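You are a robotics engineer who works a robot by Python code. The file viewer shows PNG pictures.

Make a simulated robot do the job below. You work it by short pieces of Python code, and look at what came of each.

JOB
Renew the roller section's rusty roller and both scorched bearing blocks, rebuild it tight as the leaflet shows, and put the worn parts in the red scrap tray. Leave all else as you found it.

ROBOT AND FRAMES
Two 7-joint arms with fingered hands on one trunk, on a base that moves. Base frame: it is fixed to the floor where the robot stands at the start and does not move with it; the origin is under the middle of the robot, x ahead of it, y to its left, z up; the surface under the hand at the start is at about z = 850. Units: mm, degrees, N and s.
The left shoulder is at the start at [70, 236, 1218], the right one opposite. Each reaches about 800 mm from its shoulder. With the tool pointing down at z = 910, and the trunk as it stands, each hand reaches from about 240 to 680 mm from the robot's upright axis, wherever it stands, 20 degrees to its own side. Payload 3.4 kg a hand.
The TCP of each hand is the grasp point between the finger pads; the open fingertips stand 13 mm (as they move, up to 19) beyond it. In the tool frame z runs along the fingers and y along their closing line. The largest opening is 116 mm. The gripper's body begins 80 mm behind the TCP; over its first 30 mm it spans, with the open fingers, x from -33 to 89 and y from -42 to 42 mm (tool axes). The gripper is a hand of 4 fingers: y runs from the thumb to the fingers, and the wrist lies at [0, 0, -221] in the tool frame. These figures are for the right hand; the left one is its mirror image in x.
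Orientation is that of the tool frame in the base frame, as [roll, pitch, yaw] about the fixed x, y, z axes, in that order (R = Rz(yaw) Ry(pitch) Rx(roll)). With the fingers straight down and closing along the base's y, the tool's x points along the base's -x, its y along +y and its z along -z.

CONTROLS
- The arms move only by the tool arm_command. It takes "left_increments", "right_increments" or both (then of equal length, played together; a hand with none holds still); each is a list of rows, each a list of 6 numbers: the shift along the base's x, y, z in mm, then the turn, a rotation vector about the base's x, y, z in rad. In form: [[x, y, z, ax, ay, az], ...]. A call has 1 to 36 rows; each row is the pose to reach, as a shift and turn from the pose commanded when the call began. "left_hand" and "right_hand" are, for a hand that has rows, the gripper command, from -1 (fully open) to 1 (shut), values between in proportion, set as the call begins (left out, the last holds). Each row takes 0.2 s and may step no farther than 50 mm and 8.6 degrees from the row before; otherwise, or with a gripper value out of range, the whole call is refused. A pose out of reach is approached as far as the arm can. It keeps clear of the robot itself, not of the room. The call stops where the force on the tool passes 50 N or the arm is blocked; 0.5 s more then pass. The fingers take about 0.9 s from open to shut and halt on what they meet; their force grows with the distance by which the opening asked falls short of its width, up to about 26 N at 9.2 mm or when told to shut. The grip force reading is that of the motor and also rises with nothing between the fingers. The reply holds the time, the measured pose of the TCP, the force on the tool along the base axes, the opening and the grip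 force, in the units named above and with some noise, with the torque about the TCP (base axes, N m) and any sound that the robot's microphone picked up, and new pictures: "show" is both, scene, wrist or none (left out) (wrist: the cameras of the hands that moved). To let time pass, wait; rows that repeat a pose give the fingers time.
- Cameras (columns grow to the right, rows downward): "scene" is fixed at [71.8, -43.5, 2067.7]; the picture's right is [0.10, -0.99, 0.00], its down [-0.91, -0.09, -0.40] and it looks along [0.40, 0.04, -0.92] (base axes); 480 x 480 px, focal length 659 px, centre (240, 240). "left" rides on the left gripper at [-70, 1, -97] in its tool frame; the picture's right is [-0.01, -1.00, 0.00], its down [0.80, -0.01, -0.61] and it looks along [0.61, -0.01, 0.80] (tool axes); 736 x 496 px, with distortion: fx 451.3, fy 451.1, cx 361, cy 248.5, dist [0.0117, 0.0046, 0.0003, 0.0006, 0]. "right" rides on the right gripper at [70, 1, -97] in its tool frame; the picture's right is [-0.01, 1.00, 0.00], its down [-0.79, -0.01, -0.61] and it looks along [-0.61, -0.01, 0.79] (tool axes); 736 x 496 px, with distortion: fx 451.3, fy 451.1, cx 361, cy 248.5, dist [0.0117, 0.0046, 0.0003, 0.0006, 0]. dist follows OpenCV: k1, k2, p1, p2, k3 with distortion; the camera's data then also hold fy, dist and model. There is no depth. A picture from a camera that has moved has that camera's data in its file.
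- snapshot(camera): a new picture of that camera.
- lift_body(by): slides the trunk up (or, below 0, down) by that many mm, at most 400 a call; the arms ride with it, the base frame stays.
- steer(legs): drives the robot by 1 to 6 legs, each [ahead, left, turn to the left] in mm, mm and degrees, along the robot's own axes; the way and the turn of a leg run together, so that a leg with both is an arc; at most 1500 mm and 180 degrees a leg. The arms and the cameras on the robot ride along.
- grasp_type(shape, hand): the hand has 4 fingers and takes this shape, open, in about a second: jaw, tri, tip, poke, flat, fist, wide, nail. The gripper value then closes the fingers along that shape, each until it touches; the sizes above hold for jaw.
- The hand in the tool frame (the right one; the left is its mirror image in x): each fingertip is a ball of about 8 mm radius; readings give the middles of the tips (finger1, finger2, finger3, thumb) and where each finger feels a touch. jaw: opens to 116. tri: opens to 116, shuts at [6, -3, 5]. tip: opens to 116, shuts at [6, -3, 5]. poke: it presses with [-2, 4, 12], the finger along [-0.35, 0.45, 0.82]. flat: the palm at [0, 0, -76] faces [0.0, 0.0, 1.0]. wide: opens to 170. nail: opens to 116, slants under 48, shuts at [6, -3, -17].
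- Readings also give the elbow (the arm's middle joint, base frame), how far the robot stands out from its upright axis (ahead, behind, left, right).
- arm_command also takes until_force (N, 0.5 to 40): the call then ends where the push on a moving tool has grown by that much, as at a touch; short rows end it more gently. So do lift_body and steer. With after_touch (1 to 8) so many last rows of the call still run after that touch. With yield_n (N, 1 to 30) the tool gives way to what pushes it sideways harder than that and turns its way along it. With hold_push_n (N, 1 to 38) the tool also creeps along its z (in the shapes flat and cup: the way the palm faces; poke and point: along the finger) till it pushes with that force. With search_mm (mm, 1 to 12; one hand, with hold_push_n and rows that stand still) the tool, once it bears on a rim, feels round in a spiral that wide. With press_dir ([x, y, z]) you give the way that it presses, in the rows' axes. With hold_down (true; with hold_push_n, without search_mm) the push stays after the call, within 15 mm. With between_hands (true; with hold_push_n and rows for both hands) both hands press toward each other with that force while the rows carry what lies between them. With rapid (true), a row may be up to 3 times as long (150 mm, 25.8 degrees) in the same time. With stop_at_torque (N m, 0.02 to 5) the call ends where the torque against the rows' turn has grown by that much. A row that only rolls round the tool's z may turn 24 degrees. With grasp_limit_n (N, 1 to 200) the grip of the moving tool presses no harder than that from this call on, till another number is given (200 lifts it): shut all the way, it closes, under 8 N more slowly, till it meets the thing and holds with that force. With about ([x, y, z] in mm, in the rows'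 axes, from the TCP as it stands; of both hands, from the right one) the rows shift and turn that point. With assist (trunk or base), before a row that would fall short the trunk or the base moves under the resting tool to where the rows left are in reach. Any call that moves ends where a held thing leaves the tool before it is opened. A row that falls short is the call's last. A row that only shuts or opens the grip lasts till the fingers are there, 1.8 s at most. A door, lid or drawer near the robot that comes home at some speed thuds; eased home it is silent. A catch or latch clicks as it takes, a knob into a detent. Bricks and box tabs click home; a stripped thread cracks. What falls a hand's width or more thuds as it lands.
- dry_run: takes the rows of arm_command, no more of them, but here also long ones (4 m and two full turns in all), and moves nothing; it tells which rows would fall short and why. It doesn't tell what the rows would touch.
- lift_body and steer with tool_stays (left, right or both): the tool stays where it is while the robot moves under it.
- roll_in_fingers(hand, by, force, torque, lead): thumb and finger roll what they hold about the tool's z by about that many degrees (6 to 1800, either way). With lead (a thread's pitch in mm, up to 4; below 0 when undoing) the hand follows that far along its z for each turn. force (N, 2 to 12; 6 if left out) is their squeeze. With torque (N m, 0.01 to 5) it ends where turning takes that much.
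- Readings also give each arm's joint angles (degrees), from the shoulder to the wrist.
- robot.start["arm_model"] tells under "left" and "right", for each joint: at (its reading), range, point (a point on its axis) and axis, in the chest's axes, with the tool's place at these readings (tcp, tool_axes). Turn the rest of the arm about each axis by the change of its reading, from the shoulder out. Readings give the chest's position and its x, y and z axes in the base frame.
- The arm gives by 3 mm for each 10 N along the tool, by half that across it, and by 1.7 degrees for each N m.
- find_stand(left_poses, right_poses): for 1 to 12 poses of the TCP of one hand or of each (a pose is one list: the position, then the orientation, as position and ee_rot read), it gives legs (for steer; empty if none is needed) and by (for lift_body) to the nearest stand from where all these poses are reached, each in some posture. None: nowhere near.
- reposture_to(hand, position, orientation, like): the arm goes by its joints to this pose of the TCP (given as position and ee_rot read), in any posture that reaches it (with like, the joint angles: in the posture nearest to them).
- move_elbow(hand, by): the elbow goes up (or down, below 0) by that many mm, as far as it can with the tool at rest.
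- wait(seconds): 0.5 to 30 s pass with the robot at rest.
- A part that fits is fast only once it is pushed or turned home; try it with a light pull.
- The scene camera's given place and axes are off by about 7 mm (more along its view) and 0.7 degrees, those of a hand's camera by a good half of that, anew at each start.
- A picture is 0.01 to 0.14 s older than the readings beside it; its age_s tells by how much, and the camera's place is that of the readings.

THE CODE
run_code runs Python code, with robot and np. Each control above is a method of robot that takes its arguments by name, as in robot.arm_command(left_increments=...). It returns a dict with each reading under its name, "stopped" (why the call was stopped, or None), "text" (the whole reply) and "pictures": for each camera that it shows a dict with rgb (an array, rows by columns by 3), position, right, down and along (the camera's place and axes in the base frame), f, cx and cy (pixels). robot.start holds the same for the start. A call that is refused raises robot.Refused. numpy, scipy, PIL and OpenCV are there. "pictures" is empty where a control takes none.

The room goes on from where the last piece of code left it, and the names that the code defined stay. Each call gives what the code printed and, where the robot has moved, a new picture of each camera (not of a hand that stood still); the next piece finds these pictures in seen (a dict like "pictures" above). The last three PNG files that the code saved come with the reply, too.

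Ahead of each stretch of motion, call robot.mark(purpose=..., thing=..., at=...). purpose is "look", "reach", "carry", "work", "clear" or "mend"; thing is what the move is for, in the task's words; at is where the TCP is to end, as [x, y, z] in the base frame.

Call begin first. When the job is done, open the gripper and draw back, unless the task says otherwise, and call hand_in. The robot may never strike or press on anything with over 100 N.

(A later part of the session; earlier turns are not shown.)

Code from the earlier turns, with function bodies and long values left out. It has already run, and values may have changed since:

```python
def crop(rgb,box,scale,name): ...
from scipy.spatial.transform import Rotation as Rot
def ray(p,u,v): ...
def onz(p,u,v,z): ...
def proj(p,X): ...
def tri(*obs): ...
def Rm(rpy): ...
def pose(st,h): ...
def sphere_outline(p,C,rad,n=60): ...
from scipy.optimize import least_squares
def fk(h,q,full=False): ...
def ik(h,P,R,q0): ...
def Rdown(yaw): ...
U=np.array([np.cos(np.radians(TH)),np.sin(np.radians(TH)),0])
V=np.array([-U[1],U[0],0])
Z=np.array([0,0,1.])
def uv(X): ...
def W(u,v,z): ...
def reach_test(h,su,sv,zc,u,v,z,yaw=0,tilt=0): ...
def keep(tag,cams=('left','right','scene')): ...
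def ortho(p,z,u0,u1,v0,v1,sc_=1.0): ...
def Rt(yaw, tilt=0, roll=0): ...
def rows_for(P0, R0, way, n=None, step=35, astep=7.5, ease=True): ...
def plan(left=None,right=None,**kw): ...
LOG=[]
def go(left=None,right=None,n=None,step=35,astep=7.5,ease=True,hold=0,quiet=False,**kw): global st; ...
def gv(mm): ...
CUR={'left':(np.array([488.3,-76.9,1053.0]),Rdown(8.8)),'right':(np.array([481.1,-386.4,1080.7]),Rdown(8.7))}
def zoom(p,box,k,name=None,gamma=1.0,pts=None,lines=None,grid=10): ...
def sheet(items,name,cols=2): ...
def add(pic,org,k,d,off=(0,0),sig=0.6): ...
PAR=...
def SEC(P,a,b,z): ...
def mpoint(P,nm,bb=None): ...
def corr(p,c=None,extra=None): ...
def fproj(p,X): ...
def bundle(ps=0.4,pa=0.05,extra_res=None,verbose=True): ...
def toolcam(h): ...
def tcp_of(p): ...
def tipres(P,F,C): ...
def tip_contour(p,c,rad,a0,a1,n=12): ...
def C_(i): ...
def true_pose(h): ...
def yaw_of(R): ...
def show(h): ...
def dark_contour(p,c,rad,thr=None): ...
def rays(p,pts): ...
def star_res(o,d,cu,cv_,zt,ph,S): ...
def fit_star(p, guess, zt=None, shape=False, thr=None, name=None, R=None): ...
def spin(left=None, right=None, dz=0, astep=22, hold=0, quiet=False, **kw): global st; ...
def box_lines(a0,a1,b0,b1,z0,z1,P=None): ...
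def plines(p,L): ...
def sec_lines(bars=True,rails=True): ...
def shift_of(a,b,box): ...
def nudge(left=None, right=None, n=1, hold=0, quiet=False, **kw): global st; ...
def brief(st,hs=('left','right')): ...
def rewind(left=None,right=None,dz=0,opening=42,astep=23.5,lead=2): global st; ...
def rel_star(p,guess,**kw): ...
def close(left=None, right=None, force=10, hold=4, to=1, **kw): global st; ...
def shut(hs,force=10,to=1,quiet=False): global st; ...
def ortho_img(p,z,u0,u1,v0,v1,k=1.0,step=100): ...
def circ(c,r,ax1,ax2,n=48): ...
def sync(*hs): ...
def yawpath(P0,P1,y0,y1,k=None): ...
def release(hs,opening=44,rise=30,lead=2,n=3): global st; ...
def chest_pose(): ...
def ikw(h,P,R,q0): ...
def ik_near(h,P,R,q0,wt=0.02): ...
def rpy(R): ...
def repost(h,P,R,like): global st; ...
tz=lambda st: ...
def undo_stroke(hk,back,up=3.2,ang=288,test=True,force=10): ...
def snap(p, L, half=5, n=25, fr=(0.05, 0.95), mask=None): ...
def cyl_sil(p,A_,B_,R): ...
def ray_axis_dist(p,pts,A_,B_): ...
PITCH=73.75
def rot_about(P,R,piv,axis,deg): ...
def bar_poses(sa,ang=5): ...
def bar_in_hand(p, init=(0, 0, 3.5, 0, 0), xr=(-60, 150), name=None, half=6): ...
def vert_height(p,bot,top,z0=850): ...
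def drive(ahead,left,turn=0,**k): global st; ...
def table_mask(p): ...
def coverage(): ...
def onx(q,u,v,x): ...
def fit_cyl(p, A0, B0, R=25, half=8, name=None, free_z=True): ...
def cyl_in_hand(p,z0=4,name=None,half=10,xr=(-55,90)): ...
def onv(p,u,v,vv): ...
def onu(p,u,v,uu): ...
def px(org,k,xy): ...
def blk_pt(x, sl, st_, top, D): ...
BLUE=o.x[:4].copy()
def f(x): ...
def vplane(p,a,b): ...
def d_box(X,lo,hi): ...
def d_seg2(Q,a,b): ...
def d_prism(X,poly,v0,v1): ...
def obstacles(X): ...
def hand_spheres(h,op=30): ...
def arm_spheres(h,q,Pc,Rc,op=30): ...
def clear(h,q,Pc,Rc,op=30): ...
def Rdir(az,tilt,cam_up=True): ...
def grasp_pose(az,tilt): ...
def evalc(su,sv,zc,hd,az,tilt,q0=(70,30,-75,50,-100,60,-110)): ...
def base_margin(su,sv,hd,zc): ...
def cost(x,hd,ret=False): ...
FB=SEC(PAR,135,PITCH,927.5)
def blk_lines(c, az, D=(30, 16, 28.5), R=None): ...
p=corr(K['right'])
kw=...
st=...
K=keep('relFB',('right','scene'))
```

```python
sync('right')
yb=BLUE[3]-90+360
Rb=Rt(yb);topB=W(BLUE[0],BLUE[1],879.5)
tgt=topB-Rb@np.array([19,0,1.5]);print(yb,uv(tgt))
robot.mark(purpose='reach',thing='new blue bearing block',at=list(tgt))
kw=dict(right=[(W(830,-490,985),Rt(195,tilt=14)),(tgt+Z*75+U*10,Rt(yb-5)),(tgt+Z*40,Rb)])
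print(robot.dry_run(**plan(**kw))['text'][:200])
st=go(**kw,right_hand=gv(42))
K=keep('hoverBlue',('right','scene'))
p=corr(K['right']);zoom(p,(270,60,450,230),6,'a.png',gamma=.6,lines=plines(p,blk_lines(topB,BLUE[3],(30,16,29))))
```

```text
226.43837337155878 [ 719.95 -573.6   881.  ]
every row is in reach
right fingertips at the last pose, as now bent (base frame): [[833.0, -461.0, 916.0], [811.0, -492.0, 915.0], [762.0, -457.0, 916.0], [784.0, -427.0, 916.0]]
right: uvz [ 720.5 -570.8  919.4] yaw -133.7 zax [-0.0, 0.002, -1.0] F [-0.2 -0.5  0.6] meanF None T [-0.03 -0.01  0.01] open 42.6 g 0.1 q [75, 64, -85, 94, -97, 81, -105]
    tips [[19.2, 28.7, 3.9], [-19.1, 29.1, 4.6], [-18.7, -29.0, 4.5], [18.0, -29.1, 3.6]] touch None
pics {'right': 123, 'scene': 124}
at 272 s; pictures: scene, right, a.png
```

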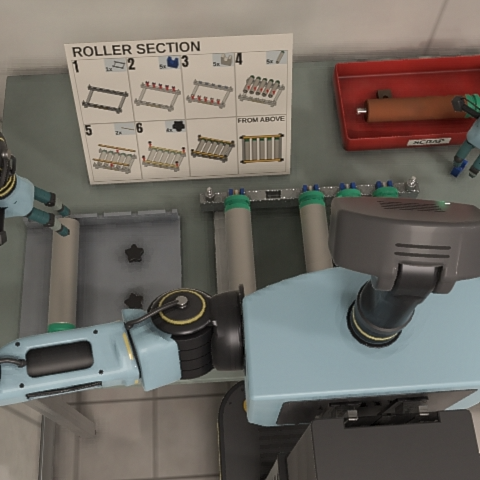

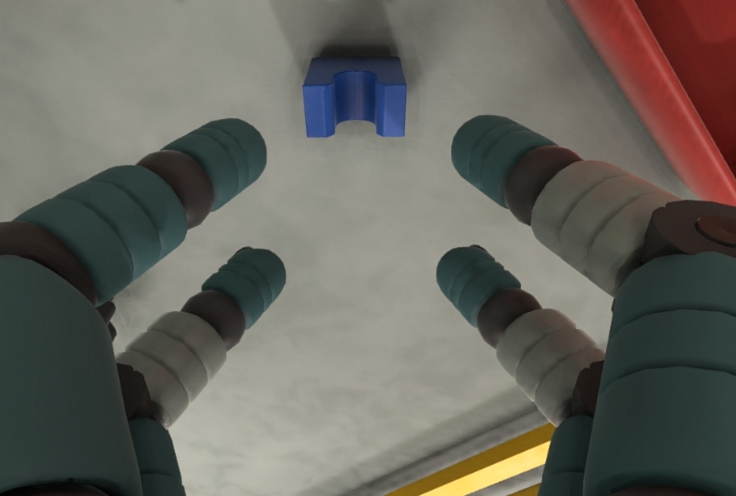

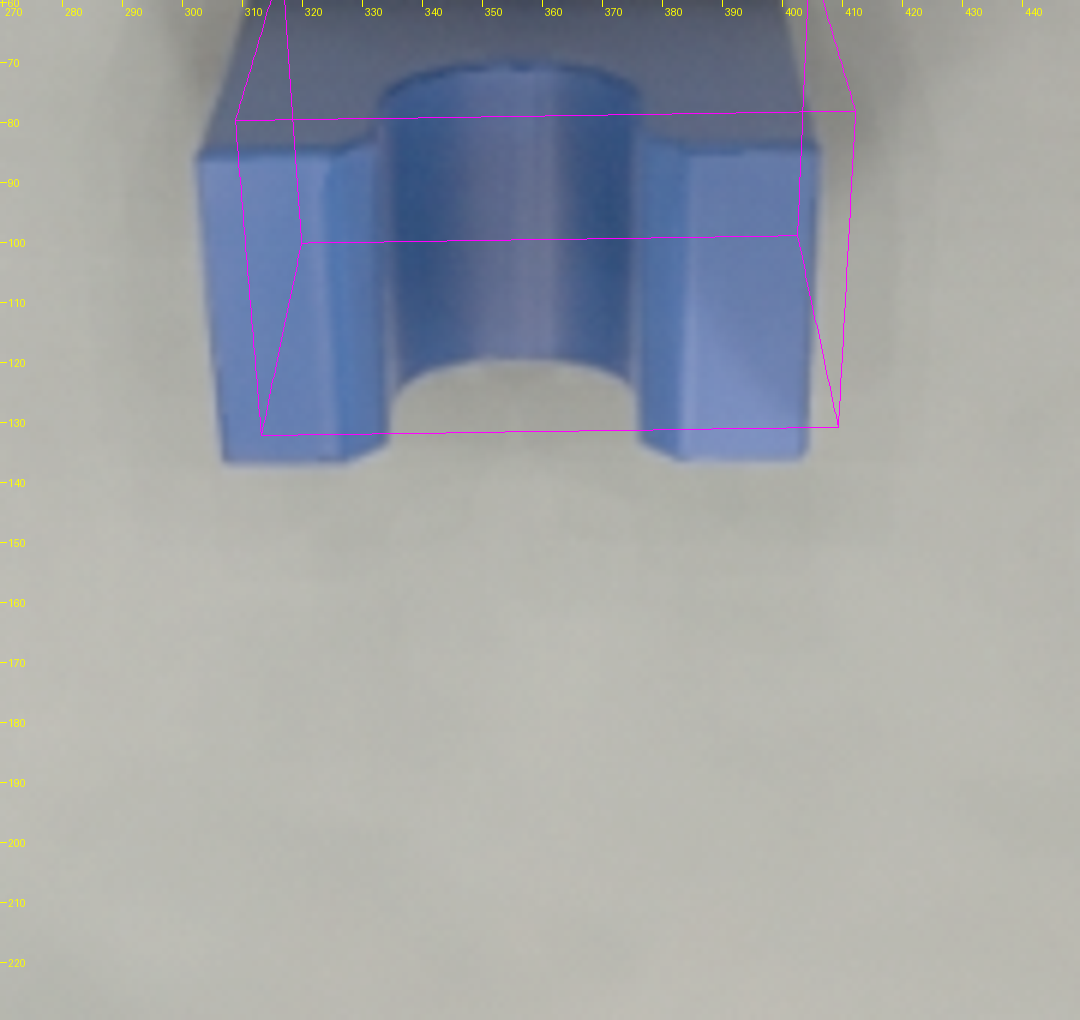

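```python
def blk_edges(c,R,H=29,bottom=True):
    # c: top middle; R columns: n (toward the camera), e (long axis), up
    n,e,up=R.T;f=lambda a,b,h:c+n*a+e*b-up*h;L=[]
    for s_ in (-1,1):
        L.append((f(-8,s_*15,0),f(8,s_*15,0)))
        L.append((f(8,s_*15,0),f(8,s_*15,H-2 if bottom else 17)))
        for a in (-8,8): L.append((f(a,s_*9,0),f(a,s_*14.5,0)))
        L.append((f(8,s_*6.5,2.5),f(8,s_*6.5,8)))
    if bottom: L.append((f(8,-13,H),f(8,13,H)))
    return L
def fit_block(p,c0,n0,halves=(9,4,2.5),free_tilt=False,name=None,bottom=True,up0=Z,H=29,fixz=None):
    R0=np.stack([n0,np.cross(up0,n0),up0],1);x=np.zeros(6)
    mk=lambda x:(c0+x[:3],Rot.from_rotvec(R0@np.radians(x[3:])).as_matrix()@R0)
    for hf in halves:
        P_=[snap(p,L,half=hf,n=8,fr=(.1,.9)) for L in blk_edges(*mk(x),H,bottom)]
        def f(x):
            out=[]
            for (A_,B_),pts in zip(blk_edges(*mk(x),H,bottom),P_):
                if len(pts)==0: continue
                n=np.cross(A_-p['position'],B_-p['position']);n/=np.linalg.norm(n);out+=list(rays(p,pts)@n*451)
            return np.r_[out,x[3:5]*(0.05 if free_tilt else 20),0 if fixz is None else x[2]*10]
        o=least_squares(f,x,loss='cauchy',f_scale=.6 if hf<5 else 2);x=o.x
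    c,R=mk(x);print('block fit res %.2f n %d rot'%(np.median(np.abs(o.fun)),len(o.fun)),x[3:].round(2))
    if name:
        q=fproj(p,c-R[:,2]*10)[0].astype(int);b=int(451*30/np.linalg.norm(c-p['position']))
        zoom(p,(q[0]-b,q[1]-b,q[0]+b,q[1]+b),4,name,gamma=.6,lines=plines(p,blk_edges(c,R,H,bottom)),grid=20)
    return c,R
def in_tool(p,c,R):
    P,Rr=tcp_of(p);return Rr.T@(c-P),Rr.T@R
c,R=fit_block(p,topB,Rb[:,0],name='a.png')
print(uv(c),in_tool(K['right'],c,R))
CUR['right']=tcp_of(K['right'])
yb2=np.degrees(np.arctan2(R[:,0]@V,R[:,0]@U))+180;Rb=Rt(yb2);print(yb2)
tgt=c-Rb@np.array([19,0,-2.0]);print(uv(tgt))
```

```text
block fit res 0.36 n 82 rot [ 0.   -0.   -0.36]
[ 730.84 -559.48  880.88] (array([14.3 , -1.45, 41.24]), array([[ 1.,  0.,  0.],
       [ 0., -1., -0.],
       [ 0.,  0., -1.]]))
226.07760947775026
[ 717.66 -573.16  878.88]
at 272 s; pictures: a.png
```

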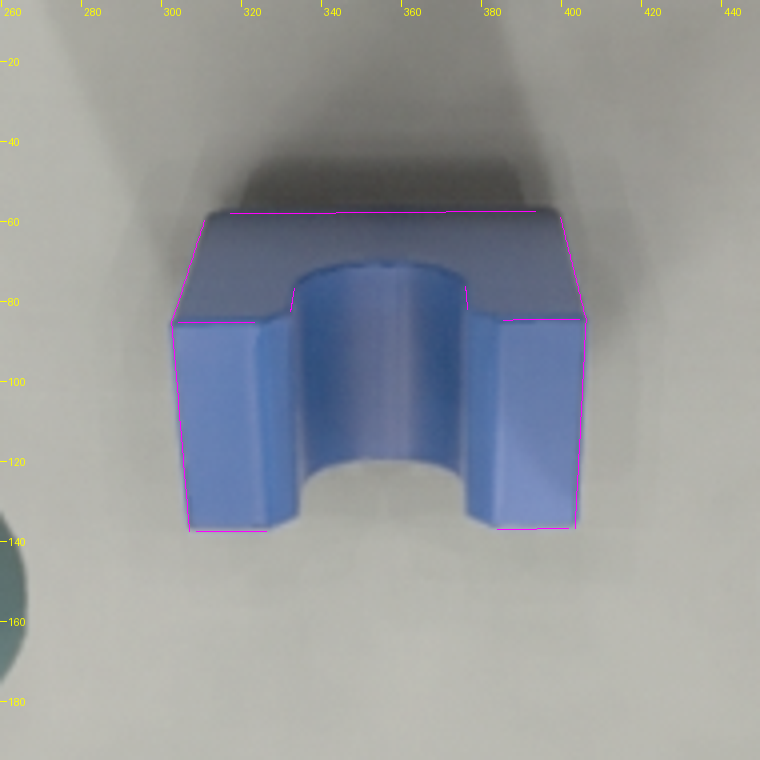

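```python
st=go(right=[(tgt,Rb)],n=4)
st=shut(('right',),force=15)
K=keep('gripBlue',('right',));P,R_=tcp_of(K['right'])
c,R=fit_block(corr(K['right']),P+R_@np.array([19,0,-2]),R_[:,0],free_tilt=True);print(in_tool(K['right'],c,R))
robot.mark(purpose='carry',thing='new blue bearing block',at=list(FB-U*19-Z*2))
sync('right')
kw=dict(right=[(CUR['right'][0]+Z*60,Rb),(W(700,-500,1000),Rt(215)),(W(655,-220,1000),Rt(184)),(FB-U*19+Z*38,Rt(180))])
print(robot.dry_run(**plan(**kw))['text'][:100])
st=go(**kw)
K=keep('overFP',('right','scene'));P,R_=tcp_of(K['right']);p=corr(K['right'])
c,R=fit_block(p,P+R_@np.array([19,0,-2]),R_[:,0],free_tilt=True,name='a.png');print(in_tool(K['right'],c,R))
zoom(p,(270,0,450,200),6,'b.png',gamma=.8,lines=plines(p,[L for L in blk_lines(FB-Z*18.6,90,(30,16,0))]))
```

```text
right: uvz [ 716.3 -574.5  876.1] yaw -133.7 zax [-0.001, 0.004, -1.0] F [ 0.6  0.3 -0.5] meanF None T [ 0.02 -0.    0.01] open 42.6 g 0.0 q [70, 63, -87, 92, -100, 76, -106]
    tips [[19.2, 28.7, 3.9], [-19.1, 29.1, 4.6], [-18.7, -29.0, 4.5], [18.0, -29.1, 3.6]] touch None
right: uvz [ 716.2 -574.5  876.2] yaw -133.7 zax [-0.0, 0.002, -1.0] F [-0.3 -0.1  0. ] meanF [ 0.1  0.1 -0.2] T [ 0.01 -0.   -0.02] open 23.2 g 0.1 q [70, 63, -87, 92, -100, 76, -106]
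    tips [[18.9, 23.0, 5.4], [-18.9, 10.2, 5.0], [-19.0, -14.2, 4.6], [17.7, -23.2, 4.9]] touch None
pics {'right': 125}
block fit res 0.32 n 70 rot [-0.12 -1.69  0.18]
(array([20.1 ,  0.27, -3.05]), array([[ 1.  , -0.  , -0.03],
       [-0.  , -1.  , -0.  ],
       [-0.03,  0.  , -1.  ]]))
every row is in reach
right fingertips at the last pose, as now bent (base frame): [[689.0, -82.0, 9
right: uvz [ 650.8 -159.1  966.5] yaw 179.9 zax [-0.01, -0.002, -1.0] F [ 0.4 -0.6 -0.8] meanF None T [-0.02  0.03 -0.02] open 0.0 g 15.5 q [82, 4, -88, 85, -98, 91, -9]
    tips [[19.2, 5.7, 2.9], [-19.3, 4.6, 5.3], [-18.7, -4.8, 5.6], [18.2, -5.1, 3.6]] touch None
pics {'right': 126, 'scene': 127}
block fit res 0.53 n 31 rot [-10.6    1.1    8.41]
(array([ 24.7 ,  -0.25, -15.54]), array([[ 0.99, -0.15, -0.  ],
       [-0.14, -0.97, -0.18],
       [ 0.03,  0.18, -0.98]]))
at 279 s; pictures: scene, right, a.png, b.png
```

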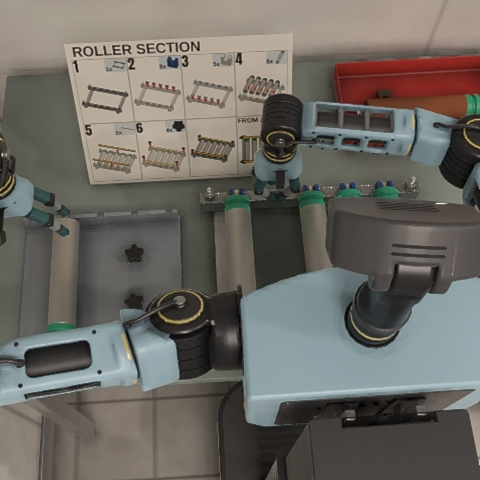

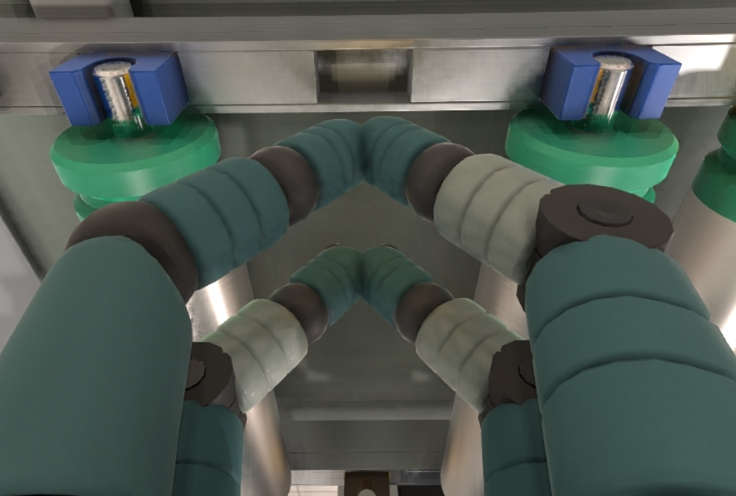

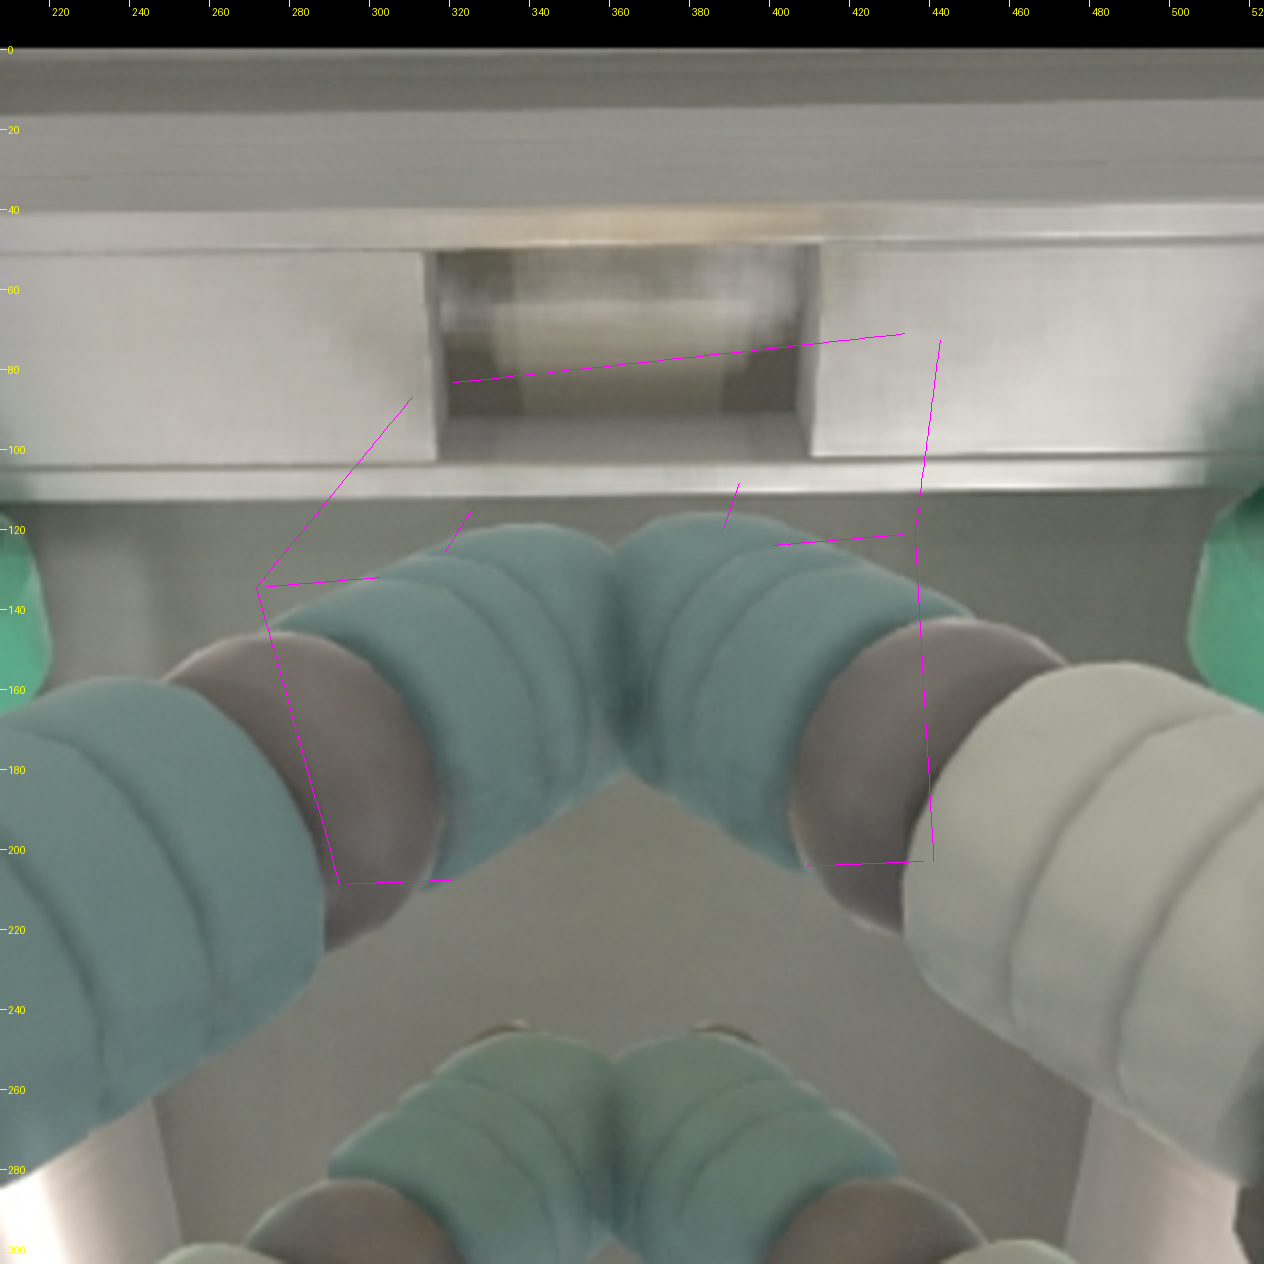

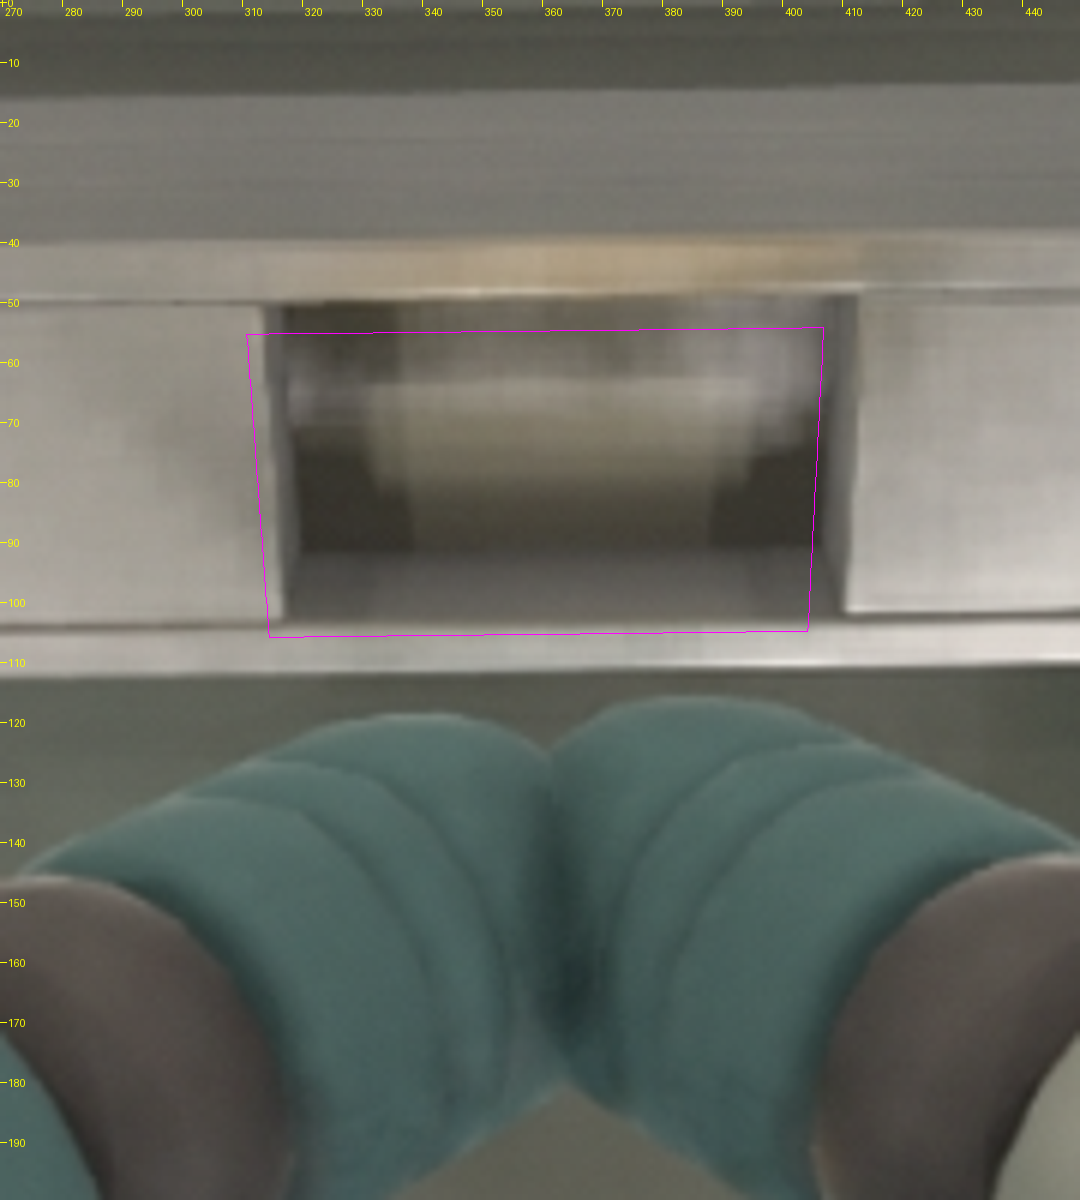

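```python
print(LOG[-2]['text'][-600:])
sync('right')
robot.mark(purpose='mend',thing='new blue bearing block',at=list(tgt))
st=go(right=[(W(660,-220,1000),Rt(184)),(W(700,-500,1000),Rt(215)),(tgt+Z*65,Rb)],right_hand=gv(42))
K=keep('backBlue',('right','scene'))
```

```text
, 0.0, -0.02]
right_opening: 23.2
right_grasp_force: 0.1
right_shape: tip
right_fingertips: [[18.9, 23.0, 5.4], [-18.9, 10.2, 5.0], [-19.0, -14.2, 4.6], [17.7, -23.2, 4.9]]
right_joint angles: [70.1, 62.8, -86.8, 91.8, -99.6, 75.7, -105.9]
right_elbow: [544.2, -623.9, 1179.2]
right joints allow a turn about the tool's z of: [280.0, -60.0]
trunk travel left (down, up): [-734.0, 206.0]
robot x, y, heading: [264.3, -195.7, 9.1]
stands out: [557.0, 263.0, 585.0, 529.0]
chest position: [266.1, -195.1, 1226.5]
chest axes: [[0.9883, 0.1523, -0.0018], [-0.1523, 0.9883, -0.0004], [0.0017, 0.0007, 1.0]]
right: uvz [ 717.4 -574.4  942.7] yaw -134.1 zax [0.001, 0.006, -1.0] F [-0.7  0.1 -0.3] meanF None T [-0.01  0.    0.  ] open 40.3 g 0.2 q [76, 66, -83, 96, -96, 84, -105]
    tips [[19.0, 28.9, 3.9], [-18.7, 28.4, 4.8], [-18.7, -29.5, 5.1], [17.6, -28.3, 5.0]] touch None
pics {'right': 128, 'scene': 129}
at 283 s; pictures: scene, right
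```

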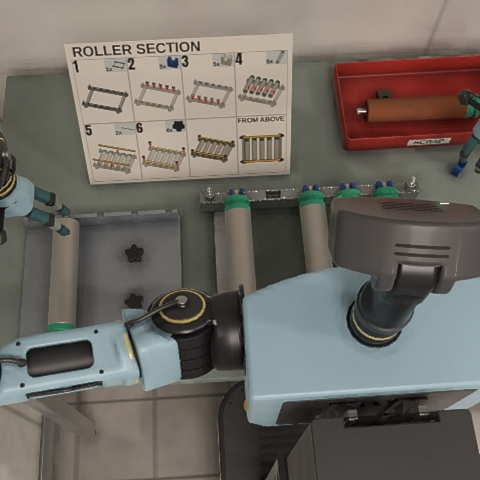

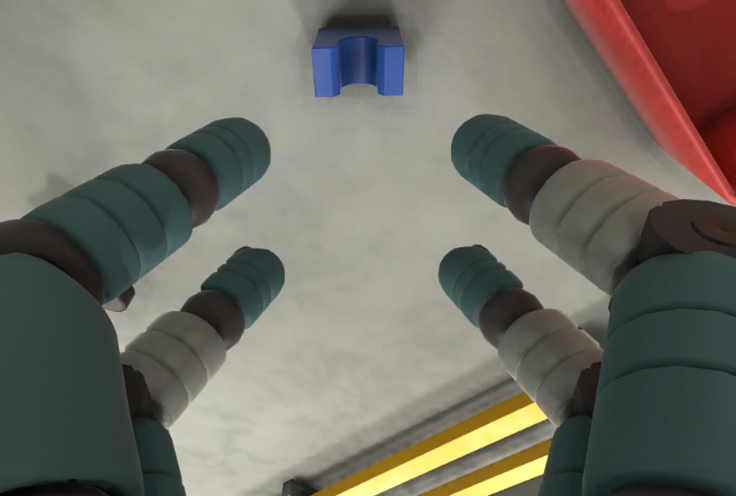

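```python
def grip(hs,force=15,need=0.75):
    global st
    shut(hs,force=force,quiet=True)
    for i in range(5):
        if all(st[h+'_grasp_force']>=need*min(force,26) and st.get(h+'_touch') and sum(t is not None for t in st[h+'_touch'])>=2 for h in hs): break
        st=robot.wait(seconds=0.5);LOG.append(st)
    brief(st,hs)
    return all(st[h+'_grasp_force']>=need*min(force,26)*0.8 and st.get(h+'_touch') and sum(t is not None for t in st[h+'_touch'])>=2 for h in hs)
p=corr(K['right']);c,R=fit_block(p,W(730.8,-559.5,880.9),Rb[:,0]);print(uv(c))
CUR['right']=tcp_of(K['right'])
yb2=np.degrees(np.arctan2(R[:,0]@V,R[:,0]@U))+180;Rb=Rt(yb2)
tgt=c-Rb@np.array([19,0,-1.5]);print(yb2,uv(tgt))
st=go(right=[(tgt,Rb)],n=5)
ok=grip(('right',),15);print(ok)
K=keep('gripBlue',('right',));P,R_=tcp_of(K['right'])
c,R=fit_block(corr(K['right']),P+R_@np.array([19,0,-2]),R_[:,0],free_tilt=True,name='a.png');print(in_tool(K['right'],c,R))
```

```text
block fit res 0.36 n 91 rot [-0.   -0.    0.34]
[ 731.26 -560.02  879.38]
226.41598637684802 [ 718.16 -573.79  877.88]
right: uvz [ 717.1 -572.5  876.3] yaw -133.6 zax [-0.003, 0.005, -1.0] F [-0.1  0.7 -0.6] meanF None T [ 0.03 -0.    0.  ] open 40.3 g 0.1 q [70, 62, -86, 92, -100, 76, -106]
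    tips [[19.0, 28.9, 3.9], [-18.7, 28.4, 4.8], [-18.7, -29.5, 5.1], [17.7, -29.0, 4.7]] touch None
right: uvz [ 717.1 -572.7  876.4] yaw -133.6 zax [-0.0, 0.005, -1.0] F [0.1 0.3 0.3] meanF [-0.1  0.1  0.3] T [ 0.03 -0.02  0.01] open 16.4 g 15.7 q [70, 62, -86, 92, -100, 76, -106]
    tips [[19.4, 22.4, 4.9], [-19.1, 5.2, 3.2], [-19.6, -5.0, 3.3], [16.8, -18.0, 3.6]] touch [[19.1, 17.4, 5.5], None, None, [17.9, -12.7, 3.6]]
True
pics {'right': 130}
block fit res 0.34 n 79 rot [ 0.98 -0.39  1.22]
(array([18.01,  1.87, -2.5 ]), array([[ 1.  , -0.02, -0.01],
       [-0.02, -1.  ,  0.01],
       [-0.01, -0.01, -1.  ]]))
at 286 s; pictures: scene, right, a.png
```

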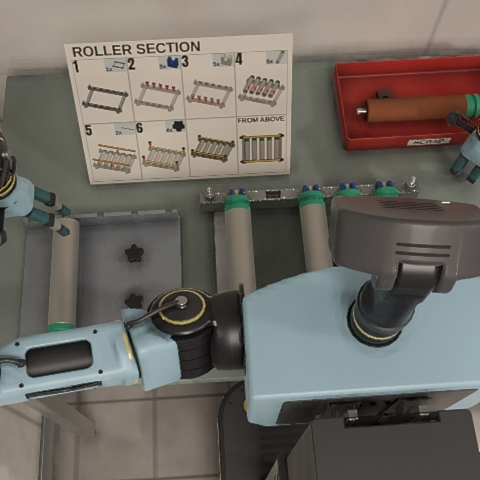

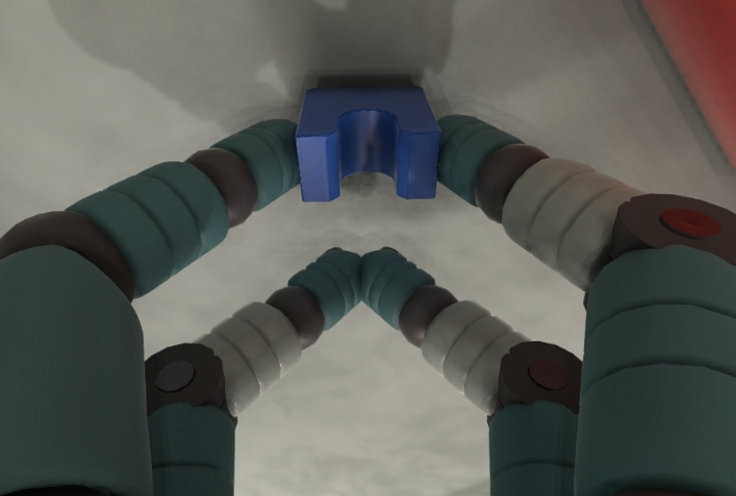

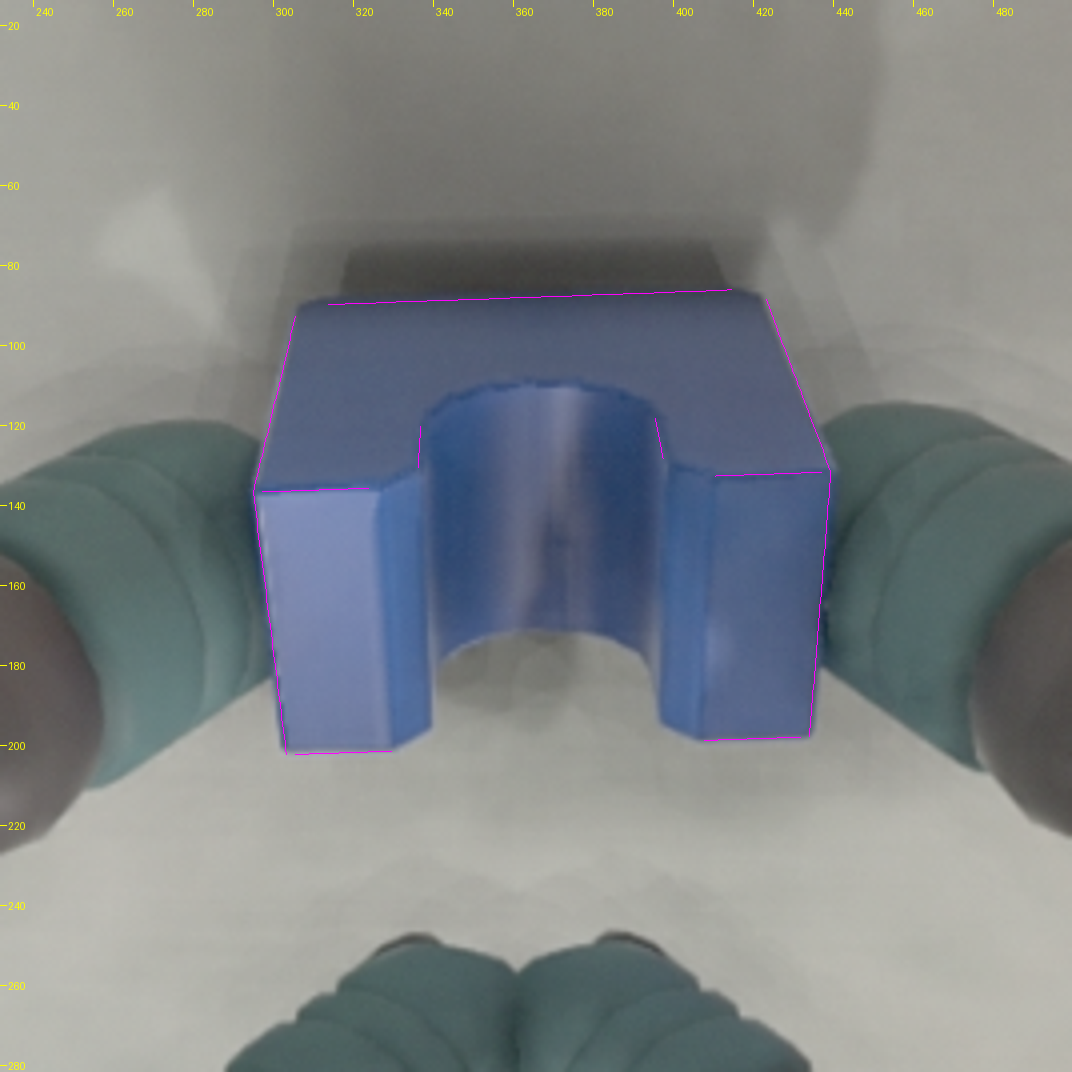

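```python
def pocket_edges(c,n,hl,hw,wr,far=True):
    e=np.cross(Z,n);f=lambda a,b:c+n*a+e*b
    L=[(f(hw,-12),f(hw,12)),(f(wr,-60),f(wr,60))]+[(f(hw-.5,s_*hl),f(-hw+.5 if far else 0,s_*hl)) for s_ in (-1,1)]
    if far: L+=[(f(-wr,-35),f(-wr,35))]
    return L
POCK=dict(hl=15.6,hw=8.6,wr=11.2)
def fit_pocket(p,c0,n0,far=False,size=False,halves=(7,3,2),name=None,zs=1.0):
    x=np.r_[0,0,0,0,list(POCK.values())] if size else np.zeros(4)
    mk=lambda x:(c0+x[:3],Rot.from_rotvec(Z*np.radians(x[3])).as_matrix()@n0,*(x[4:] if size else POCK.values()))
    for hf in halves:
        P_=[snap(p,L,half=hf,n=14,fr=(.05,.95)) for L in pocket_edges(*mk(x),far)]
        def f(x):
            out=[]
            for (A_,B_),pts in zip(pocket_edges(*mk(x),far),P_):
                if len(pts)==0: continue
                n=np.cross(A_-p['position'],B_-p['position']);n/=np.linalg.norm(n);out+=list(rays(p,pts)@n*451)
            return np.r_[out,x[2]*zs]
        o=least_squares(f,x,loss='cauchy',f_scale=.6 if hf<5 else 2);x=o.x
    r_=mk(x);print('pocket',uv(r_[0]).round(2),'yaw %.2f'%x[3],np.round(r_[2:],2),'res %.2f'%np.median(np.abs(o.fun)),[len(a) for a in P_])
    if name:
        q=fproj(p,r_[0])[0].astype(int);zoom(p,(q[0]-110,q[1]-70,q[0]+110,q[1]+130),5,name,gamma=.8,lines=plines(p,pocket_edges(*r_,far)),grid=20)
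    return r_
r_=fit_pocket(C_(126),FB-Z*18.6-V*1.2+U*0.8,U,far=True,size=True,zs=30,name='b.png',halves=(3,2))
robot.mark(purpose='carry',thing='new blue bearing block',at=list(FB-U*18-Z*2))
sync('right')
kw=dict(right=[(CUR['right'][0]+Z*60,Rb),(W(700,-500,1000),Rt(215)),(W(655,-220,1000),Rt(184)),(FB-U*18+V*1.9+Z*38,Rt(178.8))])
st=go(**kw)
K=keep('overFP',('right','scene'));P,R_=tcp_of(K['right']);p=corr(K['right'])
c,R=fit_block(p,P+R_@np.array([18,1.9,-2.5]),R_[:,0],free_tilt=True,name='a.png');print(in_tool(K['right'],c,R))
```

```text
pocket [ 670.65 -161.4   908.9 ] yaw -0.02 [15.56  8.54 11.2 ] res 0.16 [14, 14, 14, 14, 14]
right: uvz [ 651.4 -157.3  966.4] yaw 178.7 zax [-0.002, -0.009, -1.0] F [-0.1  0.   0.3] meanF None T [-0.01  0.02 -0.01] open 16.3 g 14.5 q [82, 3, -88, 84, -98, 91, -8]
    tips [[19.4, 22.4, 4.9], [-19.1, 5.2, 3.2], [-19.6, -5.0, 3.3], [16.8, -18.0, 3.6]] touch [[18.9, 16.2, 6.0], None, None, [17.9, -13.4, 3.8]]
pics {'right': 131, 'scene': 132}
block fit res 0.25 n 85 rot [ 2.02 -0.07 -0.16]
(array([18.73,  2.19, -3.16]), array([[ 1.  ,  0.  , -0.  ],
       [ 0.  , -1.  ,  0.05],
       [-0.  , -0.05, -1.  ]]))
at 290 s; pictures: scene, right, b.png, a.png
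```

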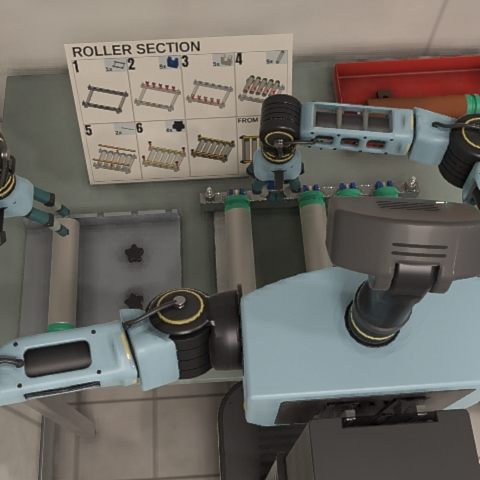

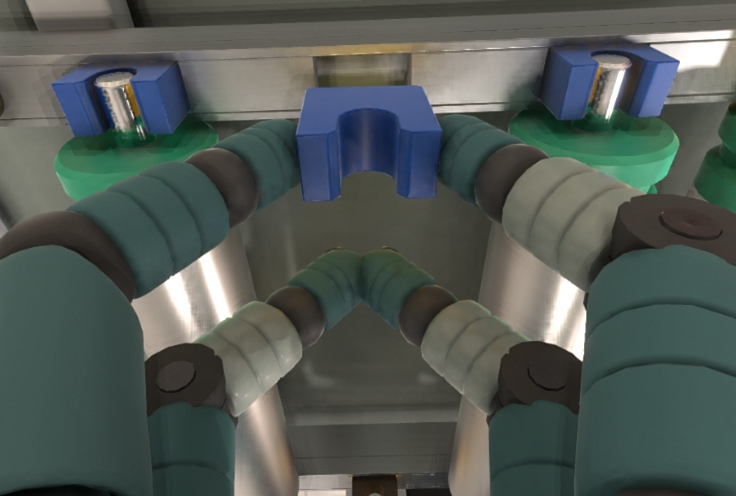

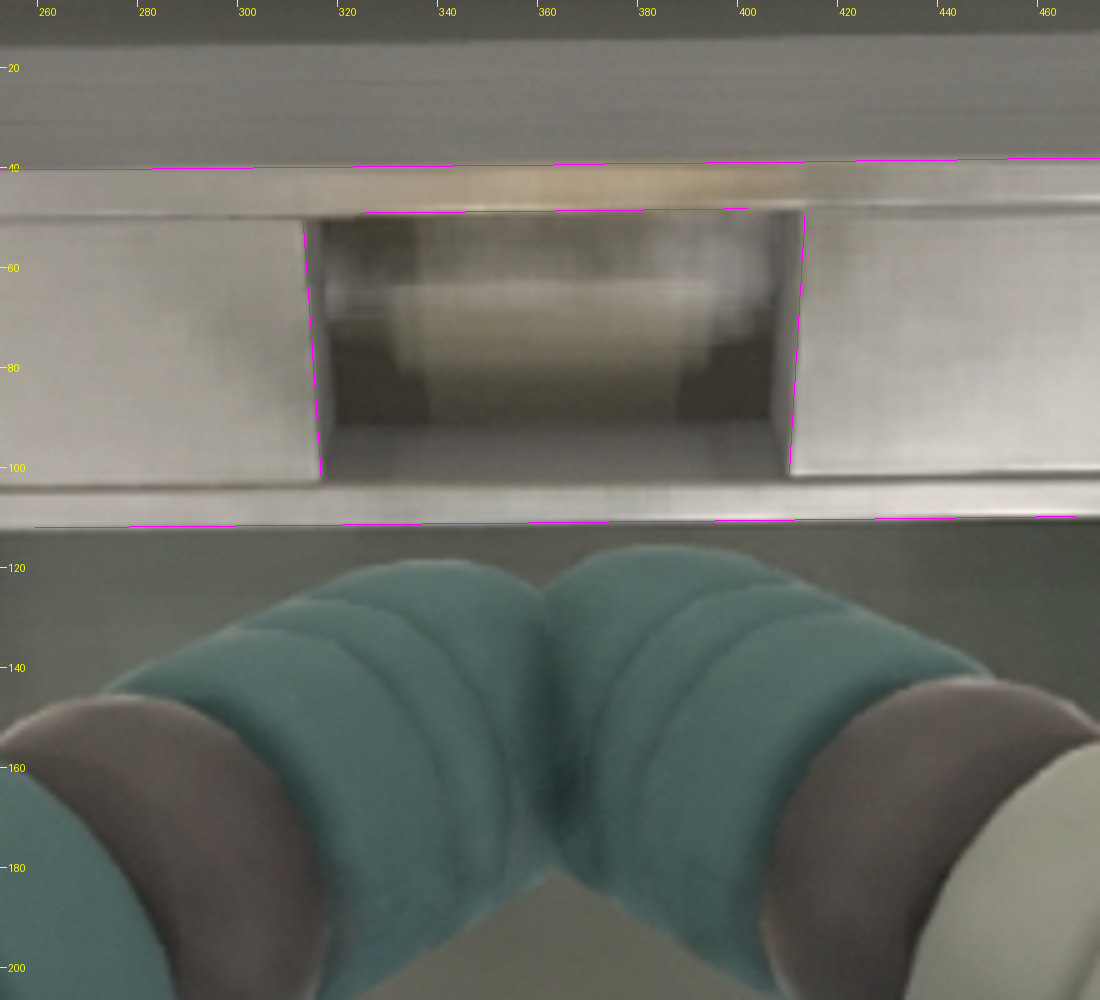

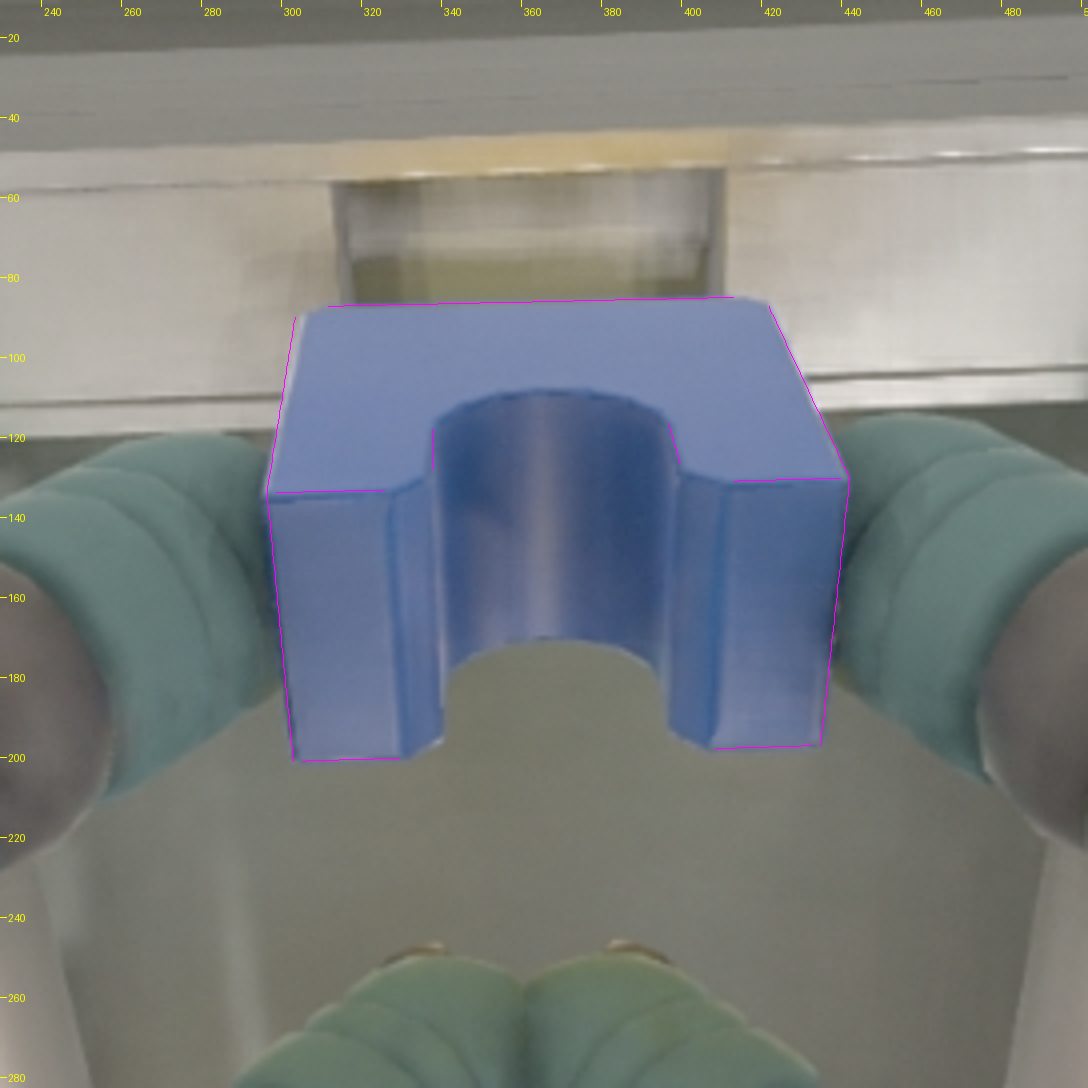

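```python
POCK=dict(hl=15.56,hw=8.54,wr=11.2)
def align_block(K_,h,pk,n,gap,inh,rotgain=0.7,name=None):
    p=corr(K_[h]);P,R_=tcp_of(K_[h]);sg=1 if h=='right' else -1
    c,R=fit_block(p,P+R_@np.array(inh),R_[:,0]*sg,free_tilt=True,halves=(4,2.5),name=name and 'a.png')
    pc,pn=fit_pocket(p,pk,n,name=name and 'b.png',zs=1.5)[:2]
    bot=c-R[:,2]*30
    Rg=np.stack([pn,np.cross(Z,pn),Z],1);rv=Rot.from_matrix(Rg@R.T).as_rotvec()
    print('in hand',(R_.T@(c-P)).round(2),'bottom - pocket',uv(bot-pc).round(2),'turn',np.degrees(uv(rv)).round(2))
    rv=W(*(uv(rv)*[rotgain,rotgain,1]));Q=Rot.from_rotvec(rv).as_matrix()
    CUR[h]=(P,R_)
    return (pc+Z*gap+Q@(P-bot),Q@R_),R_.T@(c-P)
tg,inh=align_block(K,'right',FB-Z*18.6,U,3.5,(18.3,2,-2.8),name=True)
st=go(right=[tg],n=3,hold=1)
K=keep('atFP',('right',))
tg,inh=align_block(K,'right',FB-Z*18.6,U,2,inh,name=True)
```

```text
block fit res 0.28 n 86 rot [ 0.34 -0.12  0.61]
pocket [ 670.68 -160.57  911.05] yaw -0.12 [15.56  8.54 11.2 ] res 0.18 [14, 14, 14, 13]
in hand [18.68  2.15 -3.06] bottom - pocket [ 0.63 -0.34 30.38] turn [-0.34  0.05  0.57]
right: uvz [ 653.  -157.7  938.6] yaw 179.1 zax [-0.002, -0.003, -1.0] F [ 0.2 -0.  -0.5] meanF None T [-0.01 -0.01 -0.04] open 15.7 g 14.6 q [79, 3, -90, 83, -100, 88, -8]
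    tips [[19.0, 21.5, 5.4], [-19.1, 5.2, 3.2], [-19.6, -5.0, 3.3], [17.7, -18.8, 2.9]] touch [[19.1, 15.9, 5.0], None, None, [18.5, -13.8, 3.8]]
pics {'right': 133}
block fit res 0.34 n 87 rot [ 0.71 -0.14  0.46]
pocket [ 672.14 -159.63  913.67] yaw -2.07 [15.56  8.54 11.2 ] res 0.37 [8, 6, 4, 5]
in hand [18.69  1.6  -3.03] bottom - pocket [ 0.24 -0.2  -1.23] turn [-0.71  0.09 -1.81]
at 292 s; pictures: scene, right, a.png, b.png
```

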